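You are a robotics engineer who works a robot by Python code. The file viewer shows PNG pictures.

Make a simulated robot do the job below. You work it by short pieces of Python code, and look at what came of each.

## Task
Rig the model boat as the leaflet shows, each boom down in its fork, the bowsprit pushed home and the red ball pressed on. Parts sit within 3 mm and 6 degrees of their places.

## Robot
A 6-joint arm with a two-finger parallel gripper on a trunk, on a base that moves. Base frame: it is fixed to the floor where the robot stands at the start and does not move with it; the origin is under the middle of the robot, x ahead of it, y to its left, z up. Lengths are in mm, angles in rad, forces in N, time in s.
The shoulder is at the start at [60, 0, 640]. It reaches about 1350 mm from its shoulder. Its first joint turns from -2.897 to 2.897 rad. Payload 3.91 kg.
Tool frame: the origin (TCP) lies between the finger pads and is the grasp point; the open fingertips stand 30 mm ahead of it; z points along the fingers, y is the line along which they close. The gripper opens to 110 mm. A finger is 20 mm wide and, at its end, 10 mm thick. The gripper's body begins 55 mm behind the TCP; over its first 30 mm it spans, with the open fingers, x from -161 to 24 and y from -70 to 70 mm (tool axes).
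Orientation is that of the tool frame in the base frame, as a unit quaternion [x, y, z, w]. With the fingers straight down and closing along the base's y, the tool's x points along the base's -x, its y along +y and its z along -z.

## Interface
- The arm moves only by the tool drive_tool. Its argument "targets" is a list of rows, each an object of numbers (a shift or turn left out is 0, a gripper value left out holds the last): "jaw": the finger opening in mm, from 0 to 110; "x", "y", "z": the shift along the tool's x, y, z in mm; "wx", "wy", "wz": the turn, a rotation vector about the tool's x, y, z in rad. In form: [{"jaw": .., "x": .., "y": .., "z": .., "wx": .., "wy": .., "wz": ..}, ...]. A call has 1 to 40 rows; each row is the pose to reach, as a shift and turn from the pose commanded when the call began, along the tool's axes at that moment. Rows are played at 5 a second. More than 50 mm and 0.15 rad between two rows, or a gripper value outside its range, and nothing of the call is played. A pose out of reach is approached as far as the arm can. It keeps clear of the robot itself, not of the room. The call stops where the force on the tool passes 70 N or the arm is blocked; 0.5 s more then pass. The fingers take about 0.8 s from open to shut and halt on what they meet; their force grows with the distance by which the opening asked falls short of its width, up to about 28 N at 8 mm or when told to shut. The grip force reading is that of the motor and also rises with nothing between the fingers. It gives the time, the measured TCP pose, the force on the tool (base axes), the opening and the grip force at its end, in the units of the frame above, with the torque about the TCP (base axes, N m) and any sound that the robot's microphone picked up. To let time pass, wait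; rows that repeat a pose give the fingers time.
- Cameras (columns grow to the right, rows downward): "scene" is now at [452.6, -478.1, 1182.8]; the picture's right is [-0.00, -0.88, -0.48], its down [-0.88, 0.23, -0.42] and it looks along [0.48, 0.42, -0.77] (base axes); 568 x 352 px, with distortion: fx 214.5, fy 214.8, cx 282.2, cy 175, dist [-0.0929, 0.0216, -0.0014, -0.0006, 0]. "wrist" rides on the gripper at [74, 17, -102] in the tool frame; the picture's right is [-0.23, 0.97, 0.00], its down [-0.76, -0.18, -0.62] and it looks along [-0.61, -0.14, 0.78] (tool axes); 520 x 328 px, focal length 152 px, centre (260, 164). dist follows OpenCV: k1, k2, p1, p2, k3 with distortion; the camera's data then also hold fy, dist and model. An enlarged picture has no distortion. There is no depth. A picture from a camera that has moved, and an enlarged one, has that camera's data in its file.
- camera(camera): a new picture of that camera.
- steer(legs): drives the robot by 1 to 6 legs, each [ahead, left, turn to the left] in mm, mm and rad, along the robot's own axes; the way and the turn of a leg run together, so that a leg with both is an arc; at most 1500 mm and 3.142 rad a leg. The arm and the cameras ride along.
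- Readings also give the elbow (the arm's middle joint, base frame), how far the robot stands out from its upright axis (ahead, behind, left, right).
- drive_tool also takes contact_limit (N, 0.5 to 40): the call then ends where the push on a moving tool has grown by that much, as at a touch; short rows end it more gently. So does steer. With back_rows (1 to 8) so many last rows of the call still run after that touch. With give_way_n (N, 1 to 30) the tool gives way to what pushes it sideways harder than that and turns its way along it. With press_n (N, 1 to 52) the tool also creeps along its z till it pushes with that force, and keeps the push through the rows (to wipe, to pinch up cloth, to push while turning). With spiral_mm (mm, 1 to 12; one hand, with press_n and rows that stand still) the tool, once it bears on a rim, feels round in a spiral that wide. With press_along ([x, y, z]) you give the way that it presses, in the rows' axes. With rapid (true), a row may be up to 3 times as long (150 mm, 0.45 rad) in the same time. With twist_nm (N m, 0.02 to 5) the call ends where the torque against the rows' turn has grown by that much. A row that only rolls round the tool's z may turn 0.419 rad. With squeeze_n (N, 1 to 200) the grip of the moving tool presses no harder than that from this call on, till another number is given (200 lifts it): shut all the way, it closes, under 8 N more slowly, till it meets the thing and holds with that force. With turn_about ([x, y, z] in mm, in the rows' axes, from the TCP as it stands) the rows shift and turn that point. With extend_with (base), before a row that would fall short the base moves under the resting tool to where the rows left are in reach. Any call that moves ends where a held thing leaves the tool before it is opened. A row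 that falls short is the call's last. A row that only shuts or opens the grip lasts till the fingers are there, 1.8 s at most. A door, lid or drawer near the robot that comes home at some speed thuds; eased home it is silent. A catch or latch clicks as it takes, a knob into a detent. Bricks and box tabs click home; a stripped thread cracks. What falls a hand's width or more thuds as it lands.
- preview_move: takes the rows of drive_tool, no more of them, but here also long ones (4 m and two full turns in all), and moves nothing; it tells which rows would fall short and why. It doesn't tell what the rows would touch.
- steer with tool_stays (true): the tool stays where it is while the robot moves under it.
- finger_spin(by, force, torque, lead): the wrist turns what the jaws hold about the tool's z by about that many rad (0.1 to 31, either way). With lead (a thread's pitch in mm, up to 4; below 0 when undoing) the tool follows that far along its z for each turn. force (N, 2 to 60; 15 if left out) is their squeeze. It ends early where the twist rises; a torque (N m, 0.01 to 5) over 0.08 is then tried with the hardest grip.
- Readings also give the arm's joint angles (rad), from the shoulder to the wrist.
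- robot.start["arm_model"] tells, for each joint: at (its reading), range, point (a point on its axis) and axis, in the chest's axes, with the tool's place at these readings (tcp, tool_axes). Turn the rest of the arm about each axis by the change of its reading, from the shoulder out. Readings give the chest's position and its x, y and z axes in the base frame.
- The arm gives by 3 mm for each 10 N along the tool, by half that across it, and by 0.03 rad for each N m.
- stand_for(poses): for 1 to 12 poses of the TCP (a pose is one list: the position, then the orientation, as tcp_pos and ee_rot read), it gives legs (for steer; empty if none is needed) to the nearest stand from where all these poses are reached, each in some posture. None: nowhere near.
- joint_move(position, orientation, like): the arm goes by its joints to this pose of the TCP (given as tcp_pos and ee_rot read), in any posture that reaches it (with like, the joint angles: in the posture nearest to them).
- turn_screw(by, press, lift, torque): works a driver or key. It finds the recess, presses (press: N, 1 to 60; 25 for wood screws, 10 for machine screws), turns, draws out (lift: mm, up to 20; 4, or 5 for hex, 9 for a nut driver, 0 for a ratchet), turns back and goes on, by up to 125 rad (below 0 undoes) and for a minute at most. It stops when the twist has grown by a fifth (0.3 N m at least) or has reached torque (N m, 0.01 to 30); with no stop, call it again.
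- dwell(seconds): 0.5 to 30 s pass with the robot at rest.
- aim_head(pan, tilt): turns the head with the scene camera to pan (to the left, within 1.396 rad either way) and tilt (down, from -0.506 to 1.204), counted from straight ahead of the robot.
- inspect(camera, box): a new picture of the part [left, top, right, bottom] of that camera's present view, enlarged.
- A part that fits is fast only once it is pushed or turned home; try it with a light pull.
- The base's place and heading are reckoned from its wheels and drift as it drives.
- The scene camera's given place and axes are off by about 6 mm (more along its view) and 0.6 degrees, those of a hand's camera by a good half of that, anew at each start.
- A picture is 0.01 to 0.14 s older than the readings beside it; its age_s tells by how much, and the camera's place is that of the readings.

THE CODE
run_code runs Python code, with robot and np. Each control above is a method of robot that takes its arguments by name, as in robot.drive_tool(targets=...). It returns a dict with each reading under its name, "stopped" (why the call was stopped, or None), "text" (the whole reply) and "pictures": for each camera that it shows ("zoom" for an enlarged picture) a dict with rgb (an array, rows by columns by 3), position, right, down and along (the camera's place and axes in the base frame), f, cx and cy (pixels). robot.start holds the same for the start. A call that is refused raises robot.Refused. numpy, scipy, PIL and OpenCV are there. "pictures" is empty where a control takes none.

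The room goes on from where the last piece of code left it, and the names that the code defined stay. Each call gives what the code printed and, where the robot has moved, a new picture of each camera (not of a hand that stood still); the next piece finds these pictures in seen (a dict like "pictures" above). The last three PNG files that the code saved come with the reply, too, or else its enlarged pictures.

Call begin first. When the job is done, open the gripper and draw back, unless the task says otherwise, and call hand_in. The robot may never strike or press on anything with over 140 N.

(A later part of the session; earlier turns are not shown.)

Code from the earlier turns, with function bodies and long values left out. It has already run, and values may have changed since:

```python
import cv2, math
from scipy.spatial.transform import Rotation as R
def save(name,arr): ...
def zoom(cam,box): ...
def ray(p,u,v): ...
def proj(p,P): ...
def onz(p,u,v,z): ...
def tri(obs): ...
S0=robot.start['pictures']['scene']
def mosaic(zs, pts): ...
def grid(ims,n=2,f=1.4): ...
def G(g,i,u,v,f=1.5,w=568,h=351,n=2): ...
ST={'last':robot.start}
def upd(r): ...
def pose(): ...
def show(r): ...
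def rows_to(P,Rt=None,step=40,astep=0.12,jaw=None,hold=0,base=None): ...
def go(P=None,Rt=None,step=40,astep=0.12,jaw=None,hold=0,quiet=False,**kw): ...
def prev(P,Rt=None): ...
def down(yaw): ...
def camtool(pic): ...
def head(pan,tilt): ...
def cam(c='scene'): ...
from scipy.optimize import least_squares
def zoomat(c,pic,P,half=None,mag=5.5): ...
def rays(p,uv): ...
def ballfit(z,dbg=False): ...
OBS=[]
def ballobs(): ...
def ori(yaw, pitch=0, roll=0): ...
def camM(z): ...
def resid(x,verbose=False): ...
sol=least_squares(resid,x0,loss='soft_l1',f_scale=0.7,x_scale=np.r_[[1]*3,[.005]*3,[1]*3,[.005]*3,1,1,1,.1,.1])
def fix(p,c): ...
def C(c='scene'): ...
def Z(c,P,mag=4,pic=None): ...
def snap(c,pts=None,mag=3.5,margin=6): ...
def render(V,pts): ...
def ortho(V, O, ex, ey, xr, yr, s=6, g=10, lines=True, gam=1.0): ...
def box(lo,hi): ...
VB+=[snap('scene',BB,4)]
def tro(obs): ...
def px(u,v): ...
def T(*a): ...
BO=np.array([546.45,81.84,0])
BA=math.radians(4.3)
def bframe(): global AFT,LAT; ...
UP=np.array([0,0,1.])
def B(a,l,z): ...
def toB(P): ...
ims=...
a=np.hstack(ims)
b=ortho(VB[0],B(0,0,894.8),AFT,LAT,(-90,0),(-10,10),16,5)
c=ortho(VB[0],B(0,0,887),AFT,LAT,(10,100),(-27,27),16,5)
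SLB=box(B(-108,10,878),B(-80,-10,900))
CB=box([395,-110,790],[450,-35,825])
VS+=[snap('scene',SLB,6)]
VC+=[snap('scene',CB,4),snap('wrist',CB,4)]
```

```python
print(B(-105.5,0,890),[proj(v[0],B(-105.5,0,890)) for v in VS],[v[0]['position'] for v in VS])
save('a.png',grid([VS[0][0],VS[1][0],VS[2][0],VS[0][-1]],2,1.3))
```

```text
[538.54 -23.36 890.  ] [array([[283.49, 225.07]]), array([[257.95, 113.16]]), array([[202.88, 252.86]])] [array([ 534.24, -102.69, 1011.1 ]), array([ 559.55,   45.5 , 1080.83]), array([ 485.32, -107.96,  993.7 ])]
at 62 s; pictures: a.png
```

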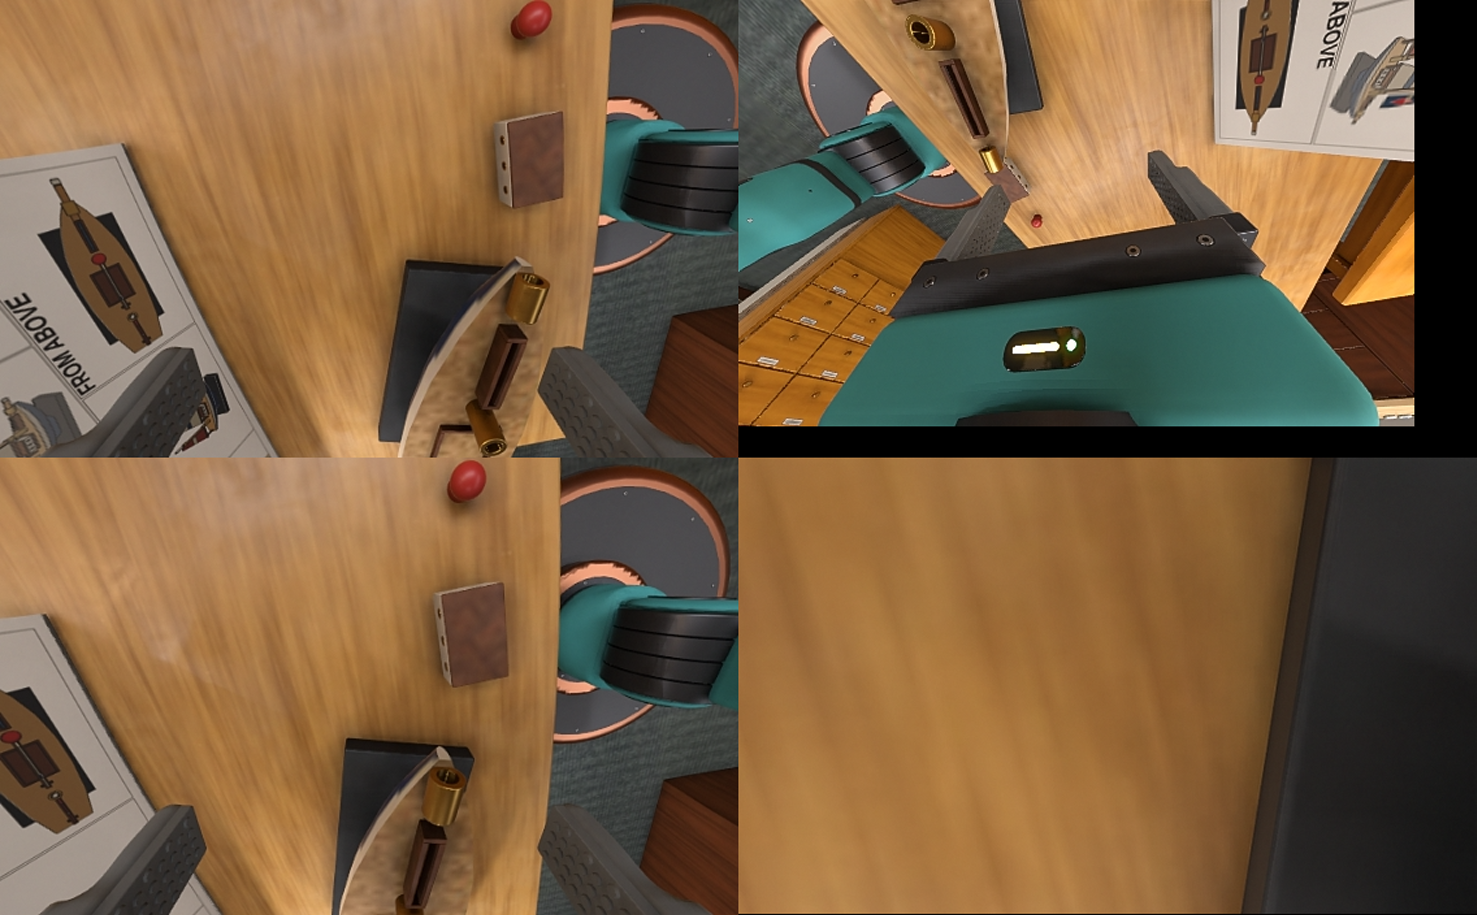

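```python
LOG=[]
def upd(r):
    if 'tcp_pos' in r: ST['last']=r
    t=r.get('text','')
    LOG.append(t)
    for l in t.split('\n'):
        if any(k in l.lower() for k in ('sound','heard','click','thud','cut short','short','slip','left the')): print('>>',l)
    return r
print(ST['last']['text'])
r=go([425,-90,1020]);r=go([490,130,1030])
print(r['text'])
BB2=box([410,-40,875],[600,290,925])
VN=[snap('scene',BB2,3)]
save('a.png',ortho(VN[0],[0,0,882],[0,1,0],[-1,0,0],(-60,340),(-640,-330),4,20))
```

```text
t: 62.4
tcp_pos: [423.4, -89.3, 920.9]
ee_rot: [0.708, 0.706, 0.004, -0.002]
wrist_force: [-1.0, 0.4, -0.6]
mean force: [-0.24, -1.32, -0.19]
wrist_torque: [0.0, 0.0, -0.04]
grip_width: 50.6
finger_force: 0.1
joint angles: [0.244, -0.367, 0.0, 2.176, 0.009, 1.33, 1.328]
elbow: [-103.6, 44.5, 1207.9]
joints allow a turn about the tool's z of: [1.571, -4.189]
robot x, y, heading: [-2.3, 0.4, 0.001]
stands out: [480.0, 305.0, 305.0, 305.0]
chest position: [60.2, -0.0, 639.8]
chest axes: [[1.0, 0.0, -0.0012], [0.0, 1.0, 0.0001], [0.0012, -0.0001, 1.0]]
head pan, tilt: [-0.002, 0.353]
t 63.5 p [ 425.1  -91.1 1018.6] x [0.003, 1.0, 0.006] z [0.003, 0.006, -1.0] F [0.1, 0.2, 0.9] T [-0.02, 0.03, -0.01] w 50.6 ff 0.1 stop None
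t 65.3 p [ 490.3  132.1 1031.4] x [0.003, 1.0, 0.004] z [0.004, 0.004, -1.0] F [0.5, 0.1, 0.8] T [0.03, 0.01, -0.02] w 50.6 ff 0.0 stop None
t: 65.3
tcp_pos: [490.3, 132.1, 1031.4]
ee_rot: [0.708, 0.706, 0.003, 0.0]
wrist_force: [0.5, 0.1, 0.8]
wrist_torque: [0.03, 0.01, -0.02]
grip_width: 50.6
finger_force: 0.0
joint angles: [-0.297, -0.251, 0.0, 1.883, 0.0, 1.503, 1.871]
elbow: [-38.8, -31.5, 1226.8]
joints allow a turn about the tool's z of: [1.047, -4.887]
robot x, y, heading: [-2.3, 0.4, 0.001]
stands out: [545.0, 305.0, 305.0, 305.0]
chest position: [60.5, 0.2, 639.8]
chest axes: [[1.0, -0.0001, -0.0018], [0.0001, 1.0, -0.0003], [0.0018, 0.0003, 1.0]]
head pan, tilt: [-0.002, 0.353]
at 65 s; pictures: scene, wrist, a.png
```

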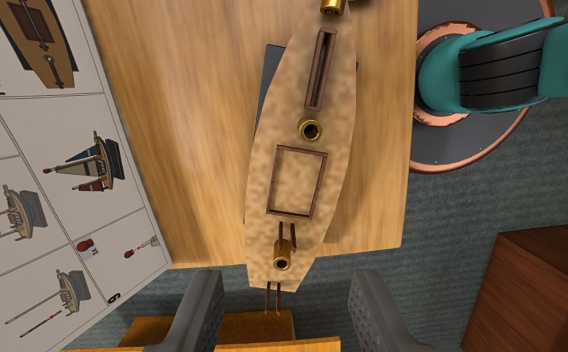

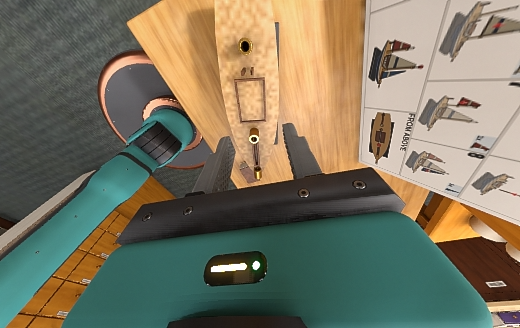

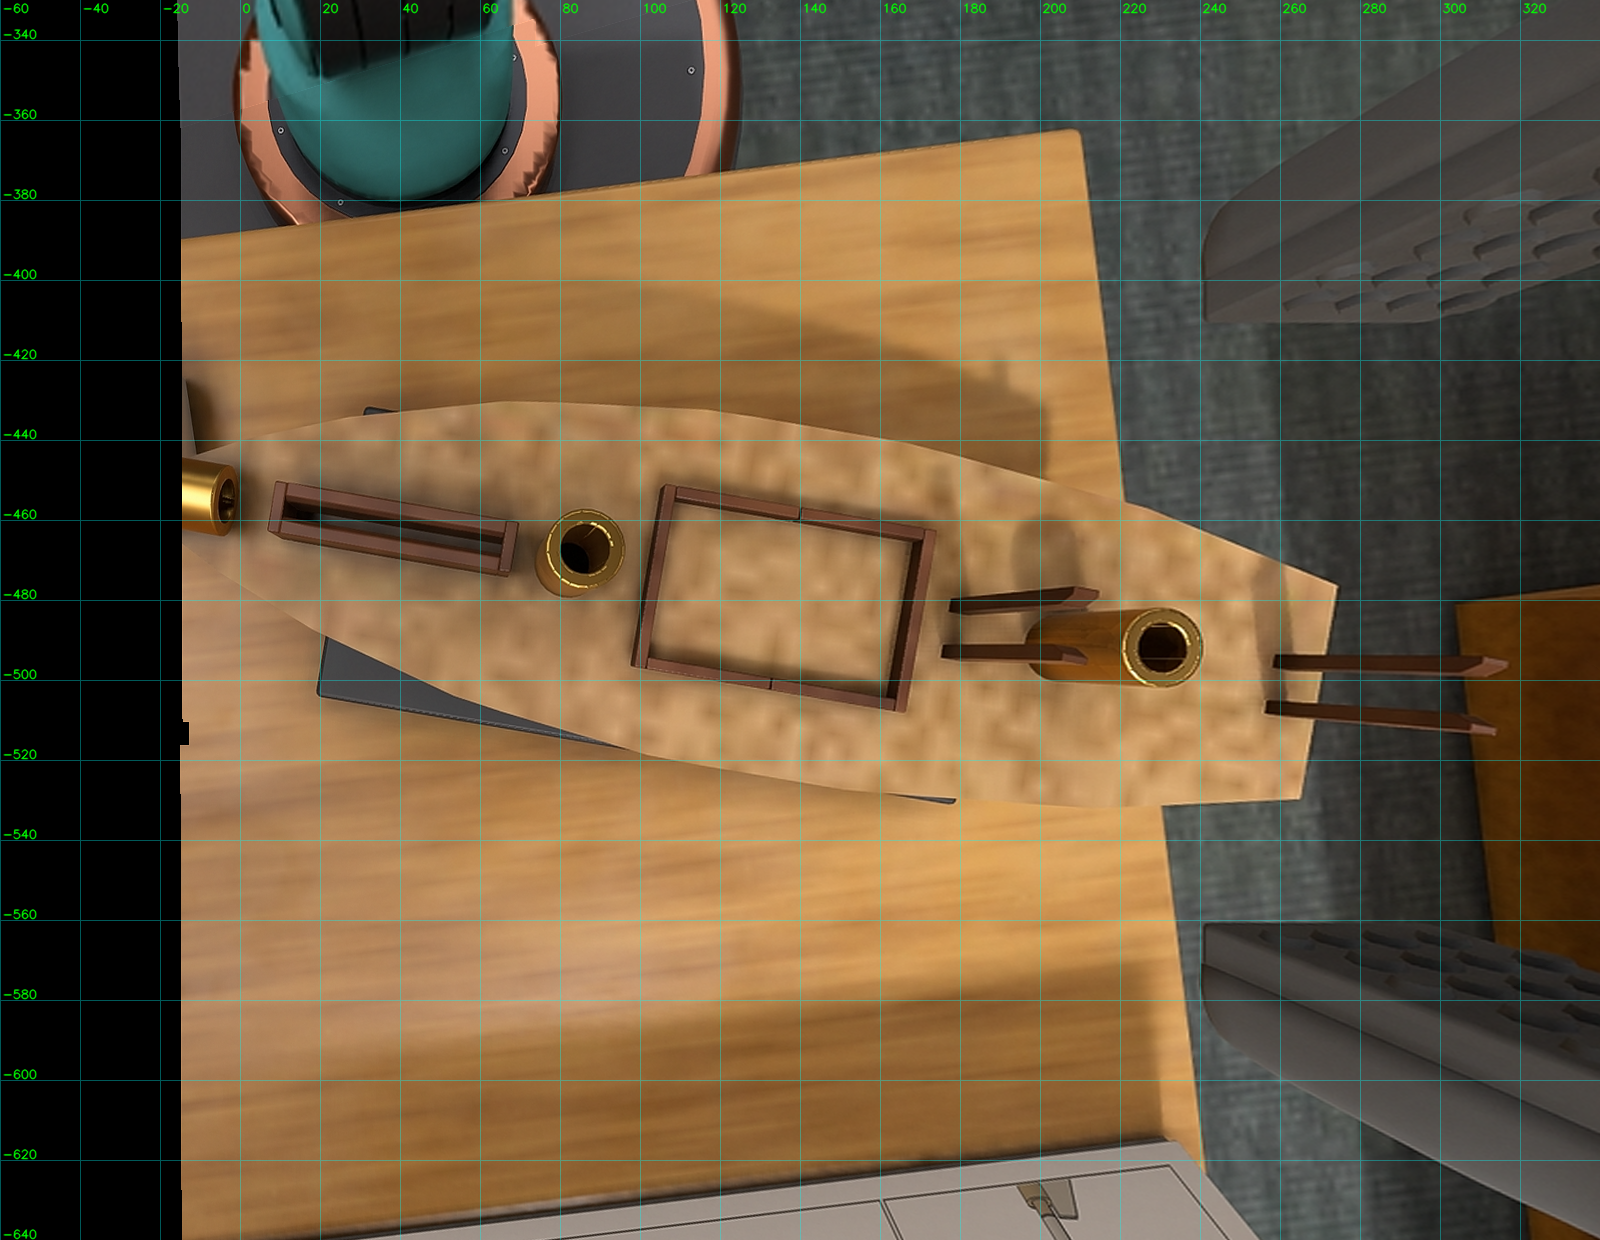

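```python
def boat_lines():
    L=[]
    th=np.linspace(0,2*np.pi,40)
    for a0 in (0,123.7):
        for r_ in (5.3,8.4): L.append([B(a0+r_*np.cos(t),r_*np.sin(t),910.1) for t in th])
    def rect(a0,a1,l,z): L.append([B(a0,-l,z),B(a1,-l,z),B(a1,l,z),B(a0,l,z),B(a0,-l,z)])
    rect(19.4,86.3,22.5,887);rect(-71.8,-14.5,5.9,894.8)
    for r_ in (5.3,8.4): L.append([B(-105.5,r_*np.cos(t),SZ+r_*np.sin(t)) for t in th])
    return L
SZ=890
def overlay(z,L,col=(0,255,0),f=1.5):
    im=cv2.resize(z['rgb'],None,fx=f,fy=f,interpolation=cv2.INTER_CUBIC)
    for l in L:
        l=np.array(l)
        if ((l-z['position'])@z['along']).min()<5: continue
        uv=(proj(z,l)+.5)*f-.5
        if np.abs(uv).max()>1e5: continue
        cv2.polylines(im,[(uv*16).astype(np.int32)],False,col,1,cv2.LINE_AA,4)
    return im
def pl(u,v): return np.array([330+v/4,-60+u/4,882.])
def toz(V,P,z):
    o=V[0]['position'];d=np.array(P)-o;return o+d*(z-o[2])/d[2]
m=toz(VN[0],pl(586,549),910);n=toz(VN[0],pl(1163,647),910.2);print(m,n,np.linalg.norm(m-n))
BO=np.r_[m[:2],0];BA=math.atan2(n[0]-m[0],n[1]-m[1]);bframe();print(math.degrees(BA))
L=boat_lines()
save('a.png',grid([overlay(v[0],L,f=2) for v in (VN[0],VS[0],VS[2],VC[0])],2,1))
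```

```text
[471.03  82.16 910.  ] [491.8  204.28 910.2 ] 123.88065284193625
9.654058833315952
at 65 s; pictures: none, as the robot has not moved
```

View /workdir/runs/start0/a.png

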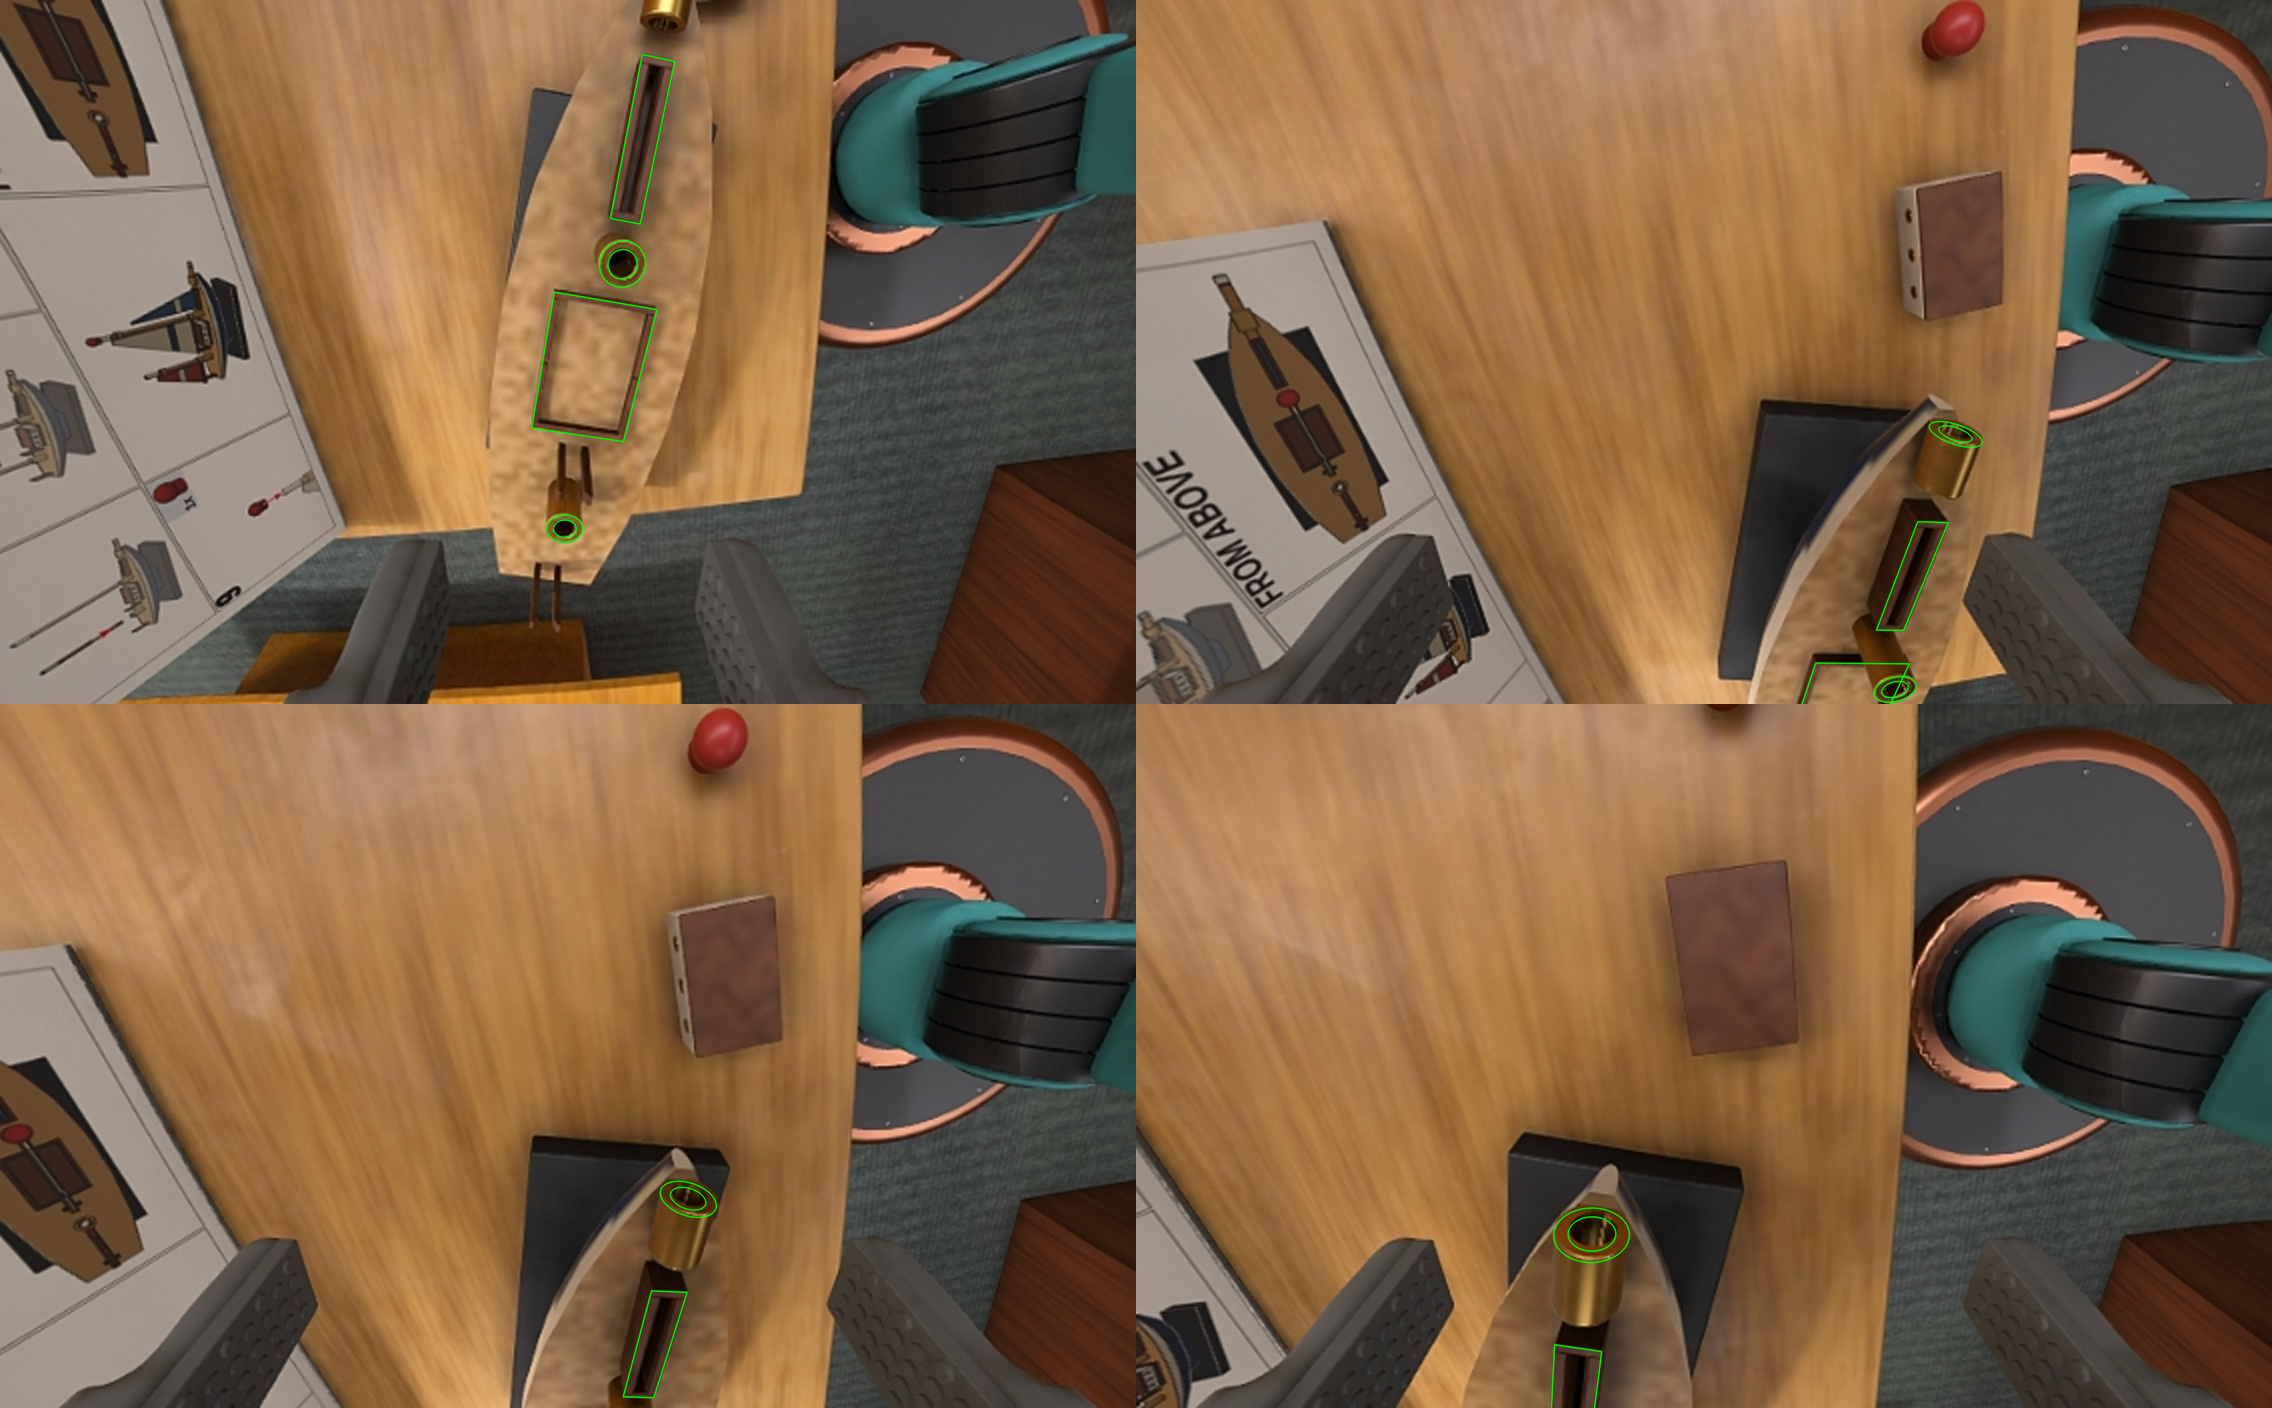

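```python
def pc(i,u,v): return (VC[i],[390+(u-560*i)/8,-30-v/8,820])
cs=[tro([pc(0,30,116),pc(1,590,100),pc(2,1146,107)]),tro([pc(0,336,71),pc(1,897,55),pc(2,1449,62)]),tro([pc(0,405,550),pc(1,966,535),pc(2,1520,543)]),tro([pc(0,102,594),pc(1,662,580),pc(2,1216,587)])]
for c_ in cs: print(c_)
cs=np.array([c_[0] for c_ in cs]);CC=cs.mean(0);d=(cs[0]+cs[1]-cs[2]-cs[3])/2
print(CC,np.linalg.norm(d),np.linalg.norm((cs[1]+cs[2]-cs[0]-cs[3])/2),math.degrees(math.atan2(d[0],d[1])))
CYAW=math.degrees(math.atan2(d[0],d[1]))
def TP(x,y,z):
    p,Rc=pose();return p+Rc.apply([x,y,z])
def TA(x,y,z): return pose()[1].apply([x,y,z])
go(jaw=20,hold=3)
FB=np.array([TP(x,y,z) for x in(-12,12) for y in (-25,25) for z in (10,35)])
VF=[snap('scene',FB,4),snap('wrist',FB,5)]
ims=[ortho(VF[0],TP(-10,0,0),TA(0,1,0),TA(0,0,1),(-25,25),(5,40),16,5),ortho(VF[1],TP(10,0,0),TA(0,1,0),TA(0,0,1),(-25,25),(5,40),16,5)]
ims+=[ortho(VF[0],TP(0,10,0),TA(1,0,0),TA(0,0,1),(-25,25),(5,40),16,5),ortho(VF[1],TP(0,-10,0),TA(1,0,0),TA(0,0,1),(-25,25),(5,40),16,5)]
save('a.png',grid(ims,2,1))
```

```text
(array([393.74, -43.74, 820.64]), [0.92, 0.56, 0.58])
(array([431.74, -38.17, 820.66]), [0.93, 0.59, 0.77])
(array([440.37, -97.9 , 821.35]), [0.8, 0.4, 0.66])
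(array([ 402.71, -103.38,  821.16]), [0.82, 0.42, 0.71])
[417.14 -70.8  820.95] 60.33264391069931 38.233879119389925 -8.387435201817649
t 66.4 p [ 490.4  132.3 1031.4] x [0.003, 1.0, 0.006] z [0.003, 0.006, -1.0] F [0.4, 0.2, 0.2] T [-0.02, -0.02, 0.01] w 20.6 ff 0.1 stop None
at 66 s; pictures: scene, wrist, a.png
```

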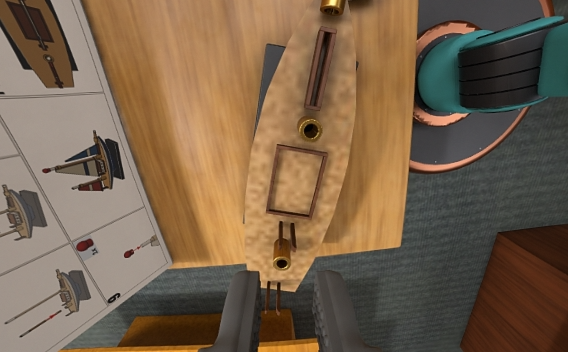

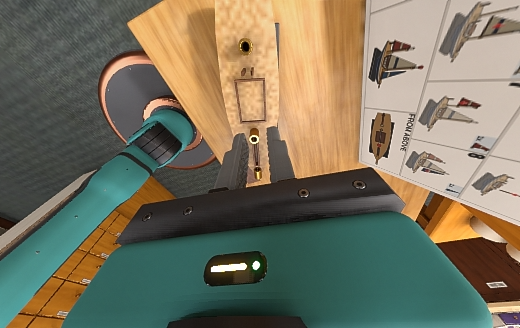

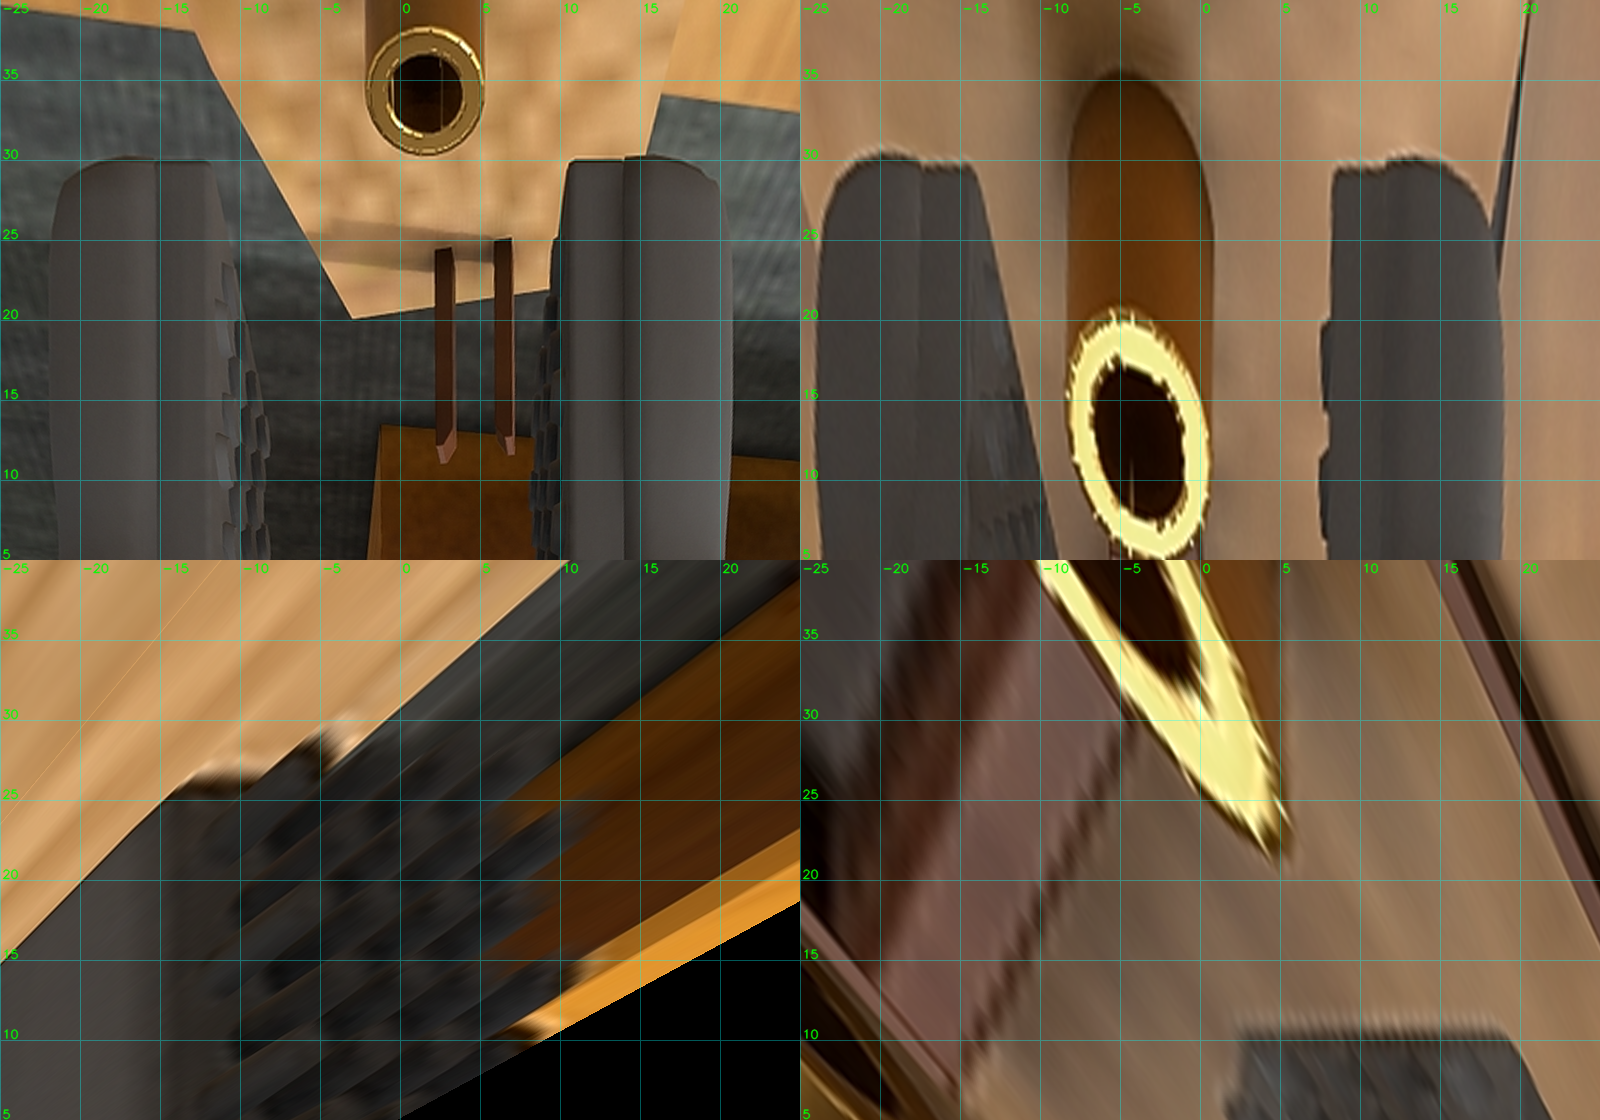

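```python
W20=ST['last']['grip_width']
go(jaw=100,hold=4)
W100=ST['last']['grip_width']
FB=np.array([TP(x,y,z) for x in(-12,12) for y in (-62,62) for z in (20,35)])
VG=[snap('scene',FB,5),snap('wrist',FB,6)]
ims=[ortho(VG[0],TP(-10,0,0),TA(0,1,0),TA(0,0,1),yr,(20,35),20,5) for yr in ((-70,-45),(43,68))]+[ortho(VG[1],TP(10,0,0),TA(0,1,0),TA(0,0,1),yr,(20,35),20,5) for yr in ((-70,-45),(43,68))]
save('a.png',grid([np.clip(i*1.8,0,255).astype(np.uint8) for i in ims],2,1.3))
```

```text
t 68.2 p [ 490.5  132.  1031.2] x [0.004, 1.0, 0.001] z [0.001, 0.001, -1.0] F [0.3, 0.2, 0.2] T [0.02, 0.01, -0.02] w 99.6 ff 0.0 stop None
at 68 s; pictures: scene, wrist, a.png
```

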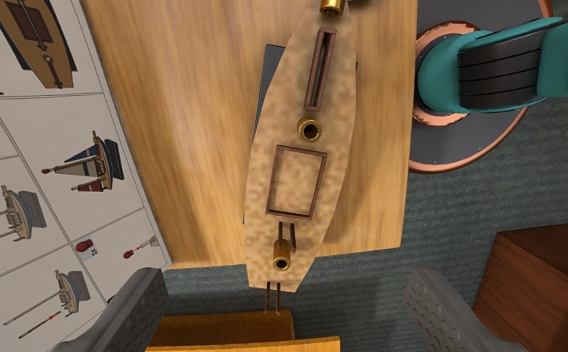

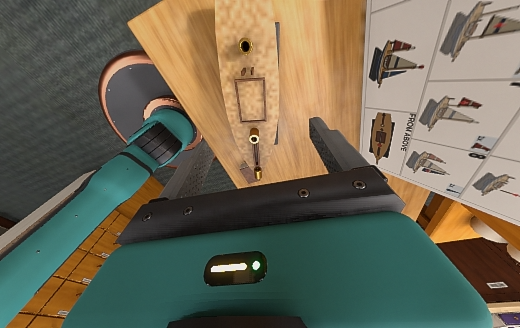

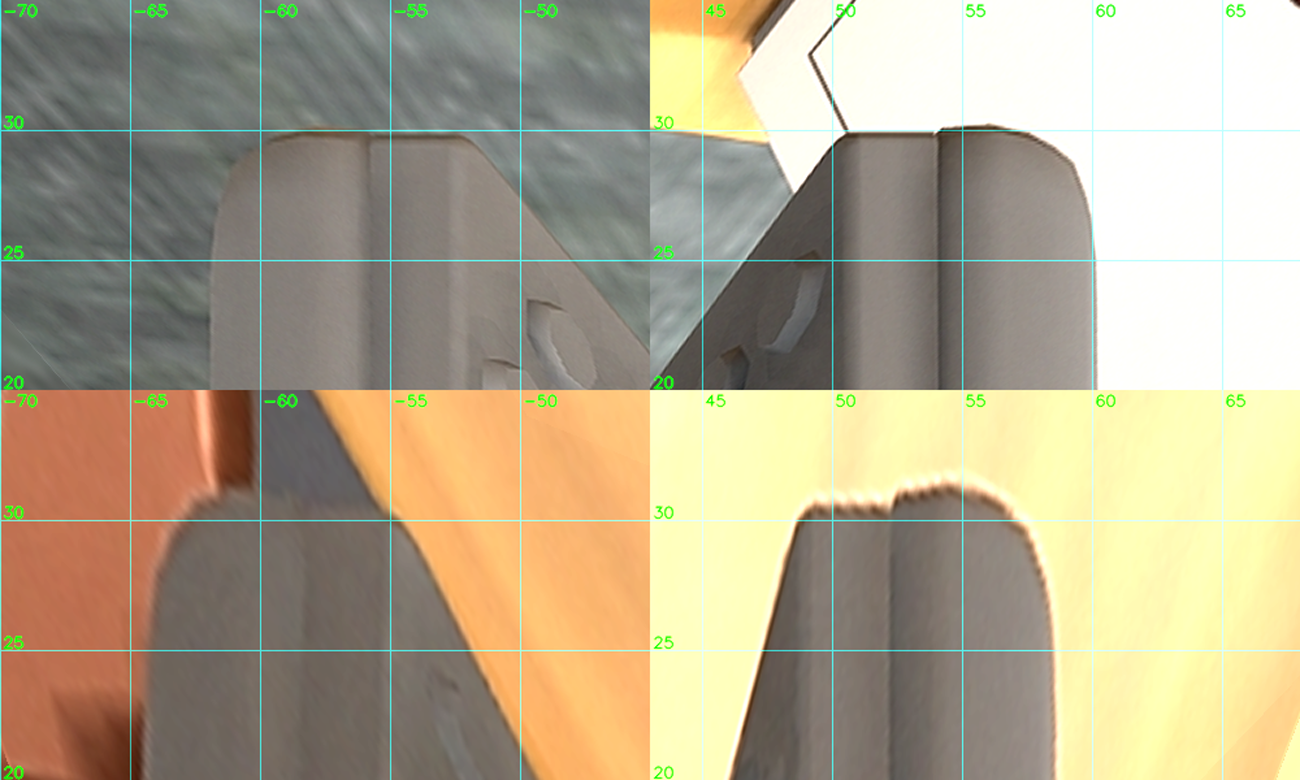

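```python
def ecc_shift(a,b):
    a=cv2.cvtColor(a,cv2.COLOR_RGB2GRAY).astype(np.float32);b=cv2.cvtColor(b,cv2.COLOR_RGB2GRAY).astype(np.float32)
    M=np.eye(2,3,dtype=np.float32)
    cv2.findTransformECC(a,b,M,cv2.MOTION_EUCLIDEAN,(3,50,1e-5),None,5);return M
ref=None
for i in range(8):
    upd(robot.drive_tool(targets=[{'jaw':100 if i%2 else 94}]*3))
    p,Rc=pose();s=C('scene');w=C('wrist');z=zoom('scene',[260,100,360,162])
    if ref is None: ref=(z,Rc,R.from_matrix(s['raw'][1]),R.from_matrix(w['raw'][1]),p,s['raw'][0],w['raw'][0])
    M=ecc_shift(ref[0]['rgb'],z['rgb'])
    print('tcp',p-ref[4],(Rc*ref[1].inv()).as_rotvec()*1e3,'| sc',s['raw'][0]-ref[5],(R.from_matrix(s['raw'][1])*ref[2].inv()).as_rotvec()*1e3,'| wr',w['raw'][0]-ref[6],(R.from_matrix(w['raw'][1])*ref[3].inv()).as_rotvec()*1e3,'| img mrad',M[:,2]/z['f']*1e3,ST['last']['grip_width'])
save('a.png',z['rgb'])
```

```text
tcp [0. 0. 0.] [0. 0. 0.] | sc [0. 0. 0.] [0. 0. 0.] | wr [0. 0. 0.] [0. 0. 0.] | img mrad [0. 0.] 93.5
tcp [ 0.1 -0.3 -0.1] [0.01 2.83 0.  ] | sc [ 0.1 -0.3  0. ] [-0.31  1.02  0.03] | wr [ 0.2 -0.4 -0.2] [-0.36  1.04  0.08] | img mrad [-0.4   2.46] 99.7
tcp [ 0.1 -0.1 -0.1] [0.01 2.83 0.  ] | sc [ 0.2  0.  -0.1] [-0.54  2.    0.1 ] | wr [ 1.1  0.6 -1.1] [-1.03  2.08 -0.3 ] | img mrad [-1.02  1.27] 93.6
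tcp [ 0.2  0.2 -0.2] [0.01 2.83 1.41] | sc [ 0.3  0.2 -0.1] [-0.85  3.02  0.13] | wr [ 1.3  0.9 -1.1] [-1.3   3.09 -0.23] | img mrad [-1.61  0.03] 99.7
tcp [ 0.  -0.6 -0.2] [ 1.41 -4.25  1.41] | sc [-0.2 -0.5 -0.1] [-1.08 -4.74  0.23] | wr [-0.5 -1.5 -0.7] [-1.57 -6.08 -0.53] | img mrad [4.01 4.25] 93.5
tcp [ 0.  -0.3 -0.3] [ 1.41 -1.42  1.41] | sc [-0.1 -0.2 -0.2] [-1.35 -3.8   0.2 ] | wr [-0.4 -1.2 -0.8] [-1.85 -5.08 -0.55] | img mrad [3.5  3.04] 99.3
tcp [ 0.1  0.  -0.3] [ 0.    0.   -1.42] | sc [ 0.   0.  -0.2] [-1.58 -2.78  0.23] | wr [ 0.1 -0.4 -1.8] [-2.34 -2.81 -1.12] | img mrad [2.94 1.83] 93.4
tcp [ 0.6 -0.4  0. ] [ 0.    0.   -1.42] | sc [ 0.1  0.3 -0.2] [-1.93 -1.8   0.3 ] | wr [ 0.2 -0.2 -1.9] [-2.62 -1.79 -1.1 ] | img mrad [2.42 0.64] 99.9
at 76 s; pictures: scene, wrist, a.png
```

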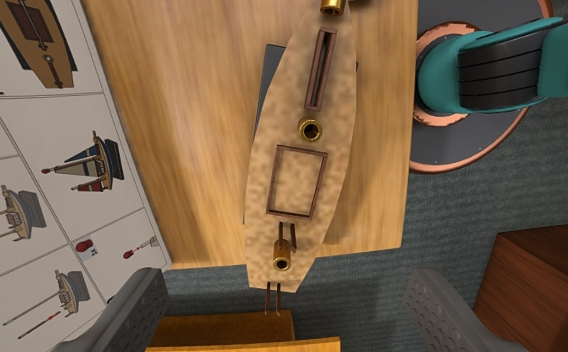

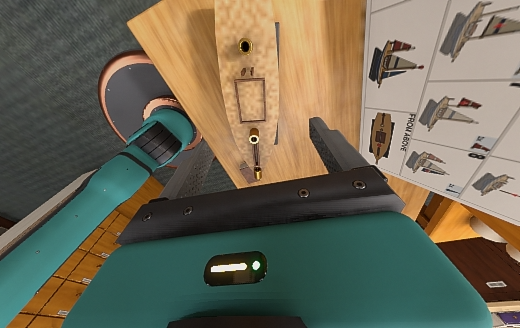

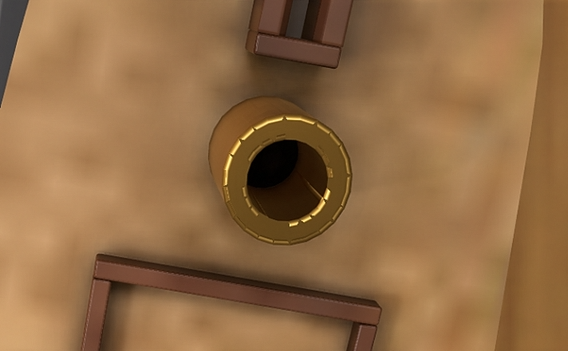

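```python
R0=np.array([[0,1,0],[-1,0,0],[0,0,1.]])  # columns: right, down, along in tool axes at pan=tilt=0
def headT(h,pt):
    Rp=R.from_rotvec([-pt[0],0,0]).as_matrix();Rt=R.from_rotvec([0,pt[1],0]).as_matrix()
    pos=np.array([0,0,h[0]])+Rp@(np.array([h[1],0,h[2]])+Rt@np.array([h[3],h[5],h[4]]))
    return pos,Rp@Rt@R0
HD=[(o['head'],o['pose'],o['z']['position'],camM(o['z'])) for o in OBS if o['c']=='scene']
HD.append((robot.start['head pan, tilt'],(np.array(robot.start['tcp_pos']),R.from_quat(robot.start['ee_rot'])),S0['position'],camM(S0)))
def hres(h):
    out=[]
    for pt,(p,Rc),cp,M in HD:
        pos,Mt=headT(h,pt);Rtool=M@Mt.T
        out+=list(cp-Rtool@pos-p)
    return np.array(out)
hs=least_squares(lambda h:np.r_[hres(h),h[2]*0.01],[-130,-84,0,-26,95,0]);HM=hs.x
print(HM,hres(HM).reshape(-1,3).std(0))
er=np.array([R.from_matrix(Rc.as_matrix().T@M@headT(HM,pt)[1].T).as_rotvec() for pt,(p,Rc),cp,M in HD])*1e3;print(er.mean(0),er.std(0))
def toolpose(cp,M,pt):
    pos,Mt=headT(HM,pt);Rt=M@Mt.T;return cp-Rt@pos,Rt
# pair observations
BO_=[]
for i,o in enumerate(OBS):
    if o['c']=='scene':
        tp=toolpose(o['z']['position'],camM(o['z']),o['head'])
        BO_.append(('scene',o,tp))
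        if OBS[i+1]['c']=='wrist': BO_.append(('wrist',OBS[i+1],tp))
wp=np.mean([tp[1].T@(o['z']['position']-tp[0]) for c,o,tp in BO_ if c=='wrist'],0)
wM=R.from_matrix([tp[1].T@camM(o['z']) for c,o,tp in BO_ if c=='wrist']).mean().as_matrix()
print(wp,wM.T)
# finger marks as camera-frame rays
FO=[]
def addf(V,c,x,y,z,sg,w):
    p,Rc=V[0]['pose'];P=p+Rc.apply([x,y,z]);v=camM(V[0]).T@(P-V[0]['position']);FO.append((c,v/np.linalg.norm(v),np.sign(x),sg,w))
addf(VF[0],'scene',-10,-15.3,30.0,-1,20.3);addf(VF[0],'scene',-10,14.0,30.0,1,20.3)
addf(VF[1],'wrist',10,-17.4,29.8,-1,20.3);addf(VF[1],'wrist',10,11.6,29.6,1,20.3)
addf(VG[0],'scene',-10,-55.8,29.85,-1,99.8);addf(VG[0],'scene',-10,54.1,29.9,1,99.8)
addf(VG[1],'wrist',10,-58.35,30.5,-1,99.8);addf(VG[1],'wrist',10,52.2,30.5,1,99.8)
def campose(c,x,tp,raw):
    if c=='scene': cp,M=raw;k=0
    else: cp,M=tp[0]+tp[1]@wp,tp[1]@wM;k=6
    return cp+M@x[k:k+3],M@R.from_rotvec(x[k+3:k+6]).as_matrix()
def resid2(x,verbose=False,wf=1):
    out=[]
    for c,o,tp in BO_:
        pos,M2=campose(c,x,tp,(o['z']['position'],camM(o['z'])))
        v=M2.T@(x[12:15]-pos);d=np.linalg.norm(v);e=v-o['a']*d;ed=d-x[15+(c=='wrist')]/np.sin(o['th'])
        out+=list(e)+[ed*0.15]
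        if verbose: print(c,o['head'],e,round(ed,2))
    for c,a,sx,sg,w in FO:
        pos,M2=campose(c,x,(np.zeros(3),np.eye(3)),headT(HM,(-0.002,0.353)))
        P=np.array([sx*x[17],x[18]+sg*(w*x[21]/2+x[19]),x[20]]);v=M2.T@(P-pos);e=v-a*np.linalg.norm(v)
        out+=list(e*2*wf)
        if verbose: print('finger',c,e)
    out+=[(x[17]-9.7)*.5,x[18]*.3,(x[20]-29.8)*.5,(x[21]-1)*20]
    return np.array(out)
x0=np.r_[sol.x,10,0,4.3,30,1]
sol2=least_squares(resid2,x0,loss='soft_l1',f_scale=0.5,x_scale='jac')
resid2(sol2.x,True);print(np.round(sol2.x,4).tolist())
```

```text
[-130.14  -86.08    0.33  -24.07   95.99    0.16] [0.37 0.79 0.71]
[-1.24  0.61 -0.29] [1.16 1.26 1.  ]
[  73.37   18.03 -101.67] [[-0.23  0.97  0.  ]
 [-0.76 -0.18 -0.62]
 [-0.61 -0.14  0.78]]
scene [-0.002, 0.349] [ 0.04 -0.05 -0.01] -0.26
wrist [-0.002, 0.349] [-0.28 -0.13 -0.04] -1.02
scene [-0.002, 0.349] [-0.07  0.09 -0.02] 0.35
wrist [-0.002, 0.349] [-0.09  0.12  0.04] -0.06
scene [-0.002, 0.349] [-0.18 -0.28 -0.05] 0.38
wrist [-0.002, 0.349] [-0.16  0.07  0.05] 0.07
scene [-0.002, 0.349] [ 0.12 -0.05 -0.03] -0.08
wrist [-0.002, 0.349] [-0.22  0.07 -0.04] -0.21
scene [-0.002, 0.349] [ 0.18 -0.21  0.01] -0.22
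wrist [-0.002, 0.349] [0.02 0.01 0.  ] -0.18
scene [-0.002, 0.349] [ 0.36 -0.12 -0.02] -0.02
wrist [-0.002, 0.349] [ 0.48 -0.05 -0.01] 1.52
scene [-0.002, 0.349] [ 0.28 -0.09 -0.01] -1.15
wrist [-0.002, 0.349] [ 0.41 -0.41 -0.19] 1.58
scene [-0.002, 0.349] [ 0.09 -0.17  0.04] -0.07
wrist [-0.002, 0.349] [ 0.06 -0.15 -0.07] 0.06
scene [-0.002, 0.349] [-0.15 -0.04  0.01] 0.33
wrist [-0.002, 0.349] [-0.2   0.2   0.08] 0.72
scene [-0.002, 0.349] [-0.11  0.32 -0.03] 0.33
wrist [-0.002, 0.349] [-0.2   0.44  0.15] 0.65
scene [-0.002, 0.349] [ 0.1   0.48 -0.04] 0.3
wrist [-0.002, 0.349] [0.19 0.51 0.19] 1.02
scene [-0.002, 0.349] [0.07 0.41 0.05] -1.33
wrist [-0.002, 0.349] [0.04 0.35 0.17] 0.29
scene [-0.002, 0.349] [-0.29  0.15  0.01] 0.29
wrist [-0.002, 0.349] [-0.06  0.07  0.02] -0.91
scene [-0.002, 0.349] [-0.17 -0.04  0.02] 0.1
wrist [-0.002, 0.349] [-0.13 -0.08 -0.08] 0.74
scene [-0.002, 0.349] [-0.15 -0.17 -0.08] 0.16
wrist [-0.002, 0.349] [-0.12 -0.22  0.  ] -1.97
scene [0.449, 0.349] [-0.15 -0.03  0.12] 1.24
wrist [0.449, 0.349] [ 0.15 -0.07 -0.02] -0.45
scene [-0.449, 0.349] [-0.15 -0.05 -0.1 ] 0.76
wrist [-0.449, 0.349] [ 0.02 -0.02 -0.01] -0.2
scene [-0.002, 0.002] [-0.08 -0.09  0.04] 0.26
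wrist [-0.002, 0.002] [-0.11 -0.51 -0.1 ] -1.44
scene [-0.002, 0.478] [-0.11 -0.11 -0.01] 0.15
wrist [-0.002, 0.478] [-0.02  0.08  0.03] -0.46
finger scene [ 0.01  0.02 -0.01]
finger scene [0.09 0.   0.01]
finger wrist [-0.05  0.03  0.  ]
finger wrist [0.03 0.01 0.  ]
finger scene [-0.01  0.02  0.  ]
finger scene [0.03 0.02 0.01]
finger wrist [ 0.04 -0.04  0.01]
finger wrist [ 0.07 -0.06 -0.04]
[-2.3815, 3.1086, -1.9057, 0.0024, 0.0026, -0.0032, 0.5904, 1.3057, -2.1141, -0.006, 0.0056, 0.0027, 422.5696, -160.6322, 814.6868, 9.686, 9.6587, 10.0126, -0.2025, 4.2357, 29.7571, 1.0023]
at 76 s; pictures: none, as the robot has not moved
```

```python
X2=sol2.x.copy()
def refresh():
    r=upd(robot.camera(camera='scene'));p=r['pictures']['scene']
    if 'head pan, tilt' in r: ST['head']=r['head pan, tilt']
    else: ST['head']=ST['last']['head pan, tilt']
    tp=toolpose(p['position'],camM(p),ST['head']);ST['tool']=tp;return p
def pose():
    return ST['tool'][0].copy(),R.from_matrix(ST['tool'][1])
def fix(p,c):
    q=dict(p);q['raw']=(np.array(p['position']),camM(p));q['c']=c
    pos,M2=campose(c,X2,ST['tool'],q['raw'])
    q['position']=pos;q['right'],q['down'],q['along']=M2.T;q['pose']=pose();return q
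def C(c='scene'):
    p=refresh()
    if c=='wrist': p=robot.camera(camera='wrist')['pictures']['wrist']
    return fix(p,c)
def show(r):
    p,Rc=pose();M=Rc.as_matrix()
    print('t',r['t'],'p',p,'x',np.round(M[:,0],3).tolist(),'z',np.round(M[:,2],3).tolist(),'F',r.get('mean force',r['wrist_force']),'T',r['wrist_torque'],'w',r['grip_width'],'ff',r['finger_force'],'stop',r['stopped'])
def drive(rows,quiet=False,**kw):
    r=upd(robot.drive_tool(targets=rows,**kw));refresh()
    if not quiet or r['stopped']: show(r)
    return r
def go(P=None,Rt=None,step=40,astep=0.12,jaw=None,hold=0,quiet=False,**kw):
    rows=rows_to(P,Rt,step,astep,jaw,hold)
    assert len(rows)<=40,len(rows)
    return drive(rows,quiet,**kw)
def head(pan,tilt):
    r=upd(robot.aim_head(pan=float(pan),tilt=float(tilt)));refresh();return r
def refix(V):
    out=[]
    for z in V:
        q=dict(z);pos,M2=campose('scene',X2,None,z['raw']);q['position']=pos;q['right'],q['down'],q['along']=M2.T;out.append(q)
    return out
refresh();print(pose()[0],ST['last']['tcp_pos'])
go([420,-80,1000],down(-90+8.4),jaw=60,quiet=True)
go([419,-80,890],down(-90+8.4))
VC2=[snap('scene',CB,4),snap('wrist',CB,4),refix(VC[0]),refix(VC[1])]
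cy=math.radians(CYAW);CA=np.array([math.sin(cy),math.cos(cy),0]);CL=np.array([-math.cos(cy),math.sin(cy),0])
save('a.png',grid([ortho(v,[CC[0],CC[1],820.3],CA,CL,(-40,40),(-25,25),11,5) for v in VC2],2,1))
save('b.png',ortho(VC2[0],np.r_[CC[:2],0]-30.1*CA,-CL,UP,(-25,25),(785,825),14,5))
```

```text
[ 489.71  131.96 1031.13] [491.1, 131.8, 1031.2]
t 79.1 p [417.87 -82.16 890.35] x [-0.148, 0.989, -0.0] z [0.0, -0.0, -1.0] F [-0.1, 0.1, 0.9] T [-0.03, 0.0, 0.02] w 59.5 ff 0.1 stop None
at 79 s; pictures: scene, wrist, a.png, b.png
```

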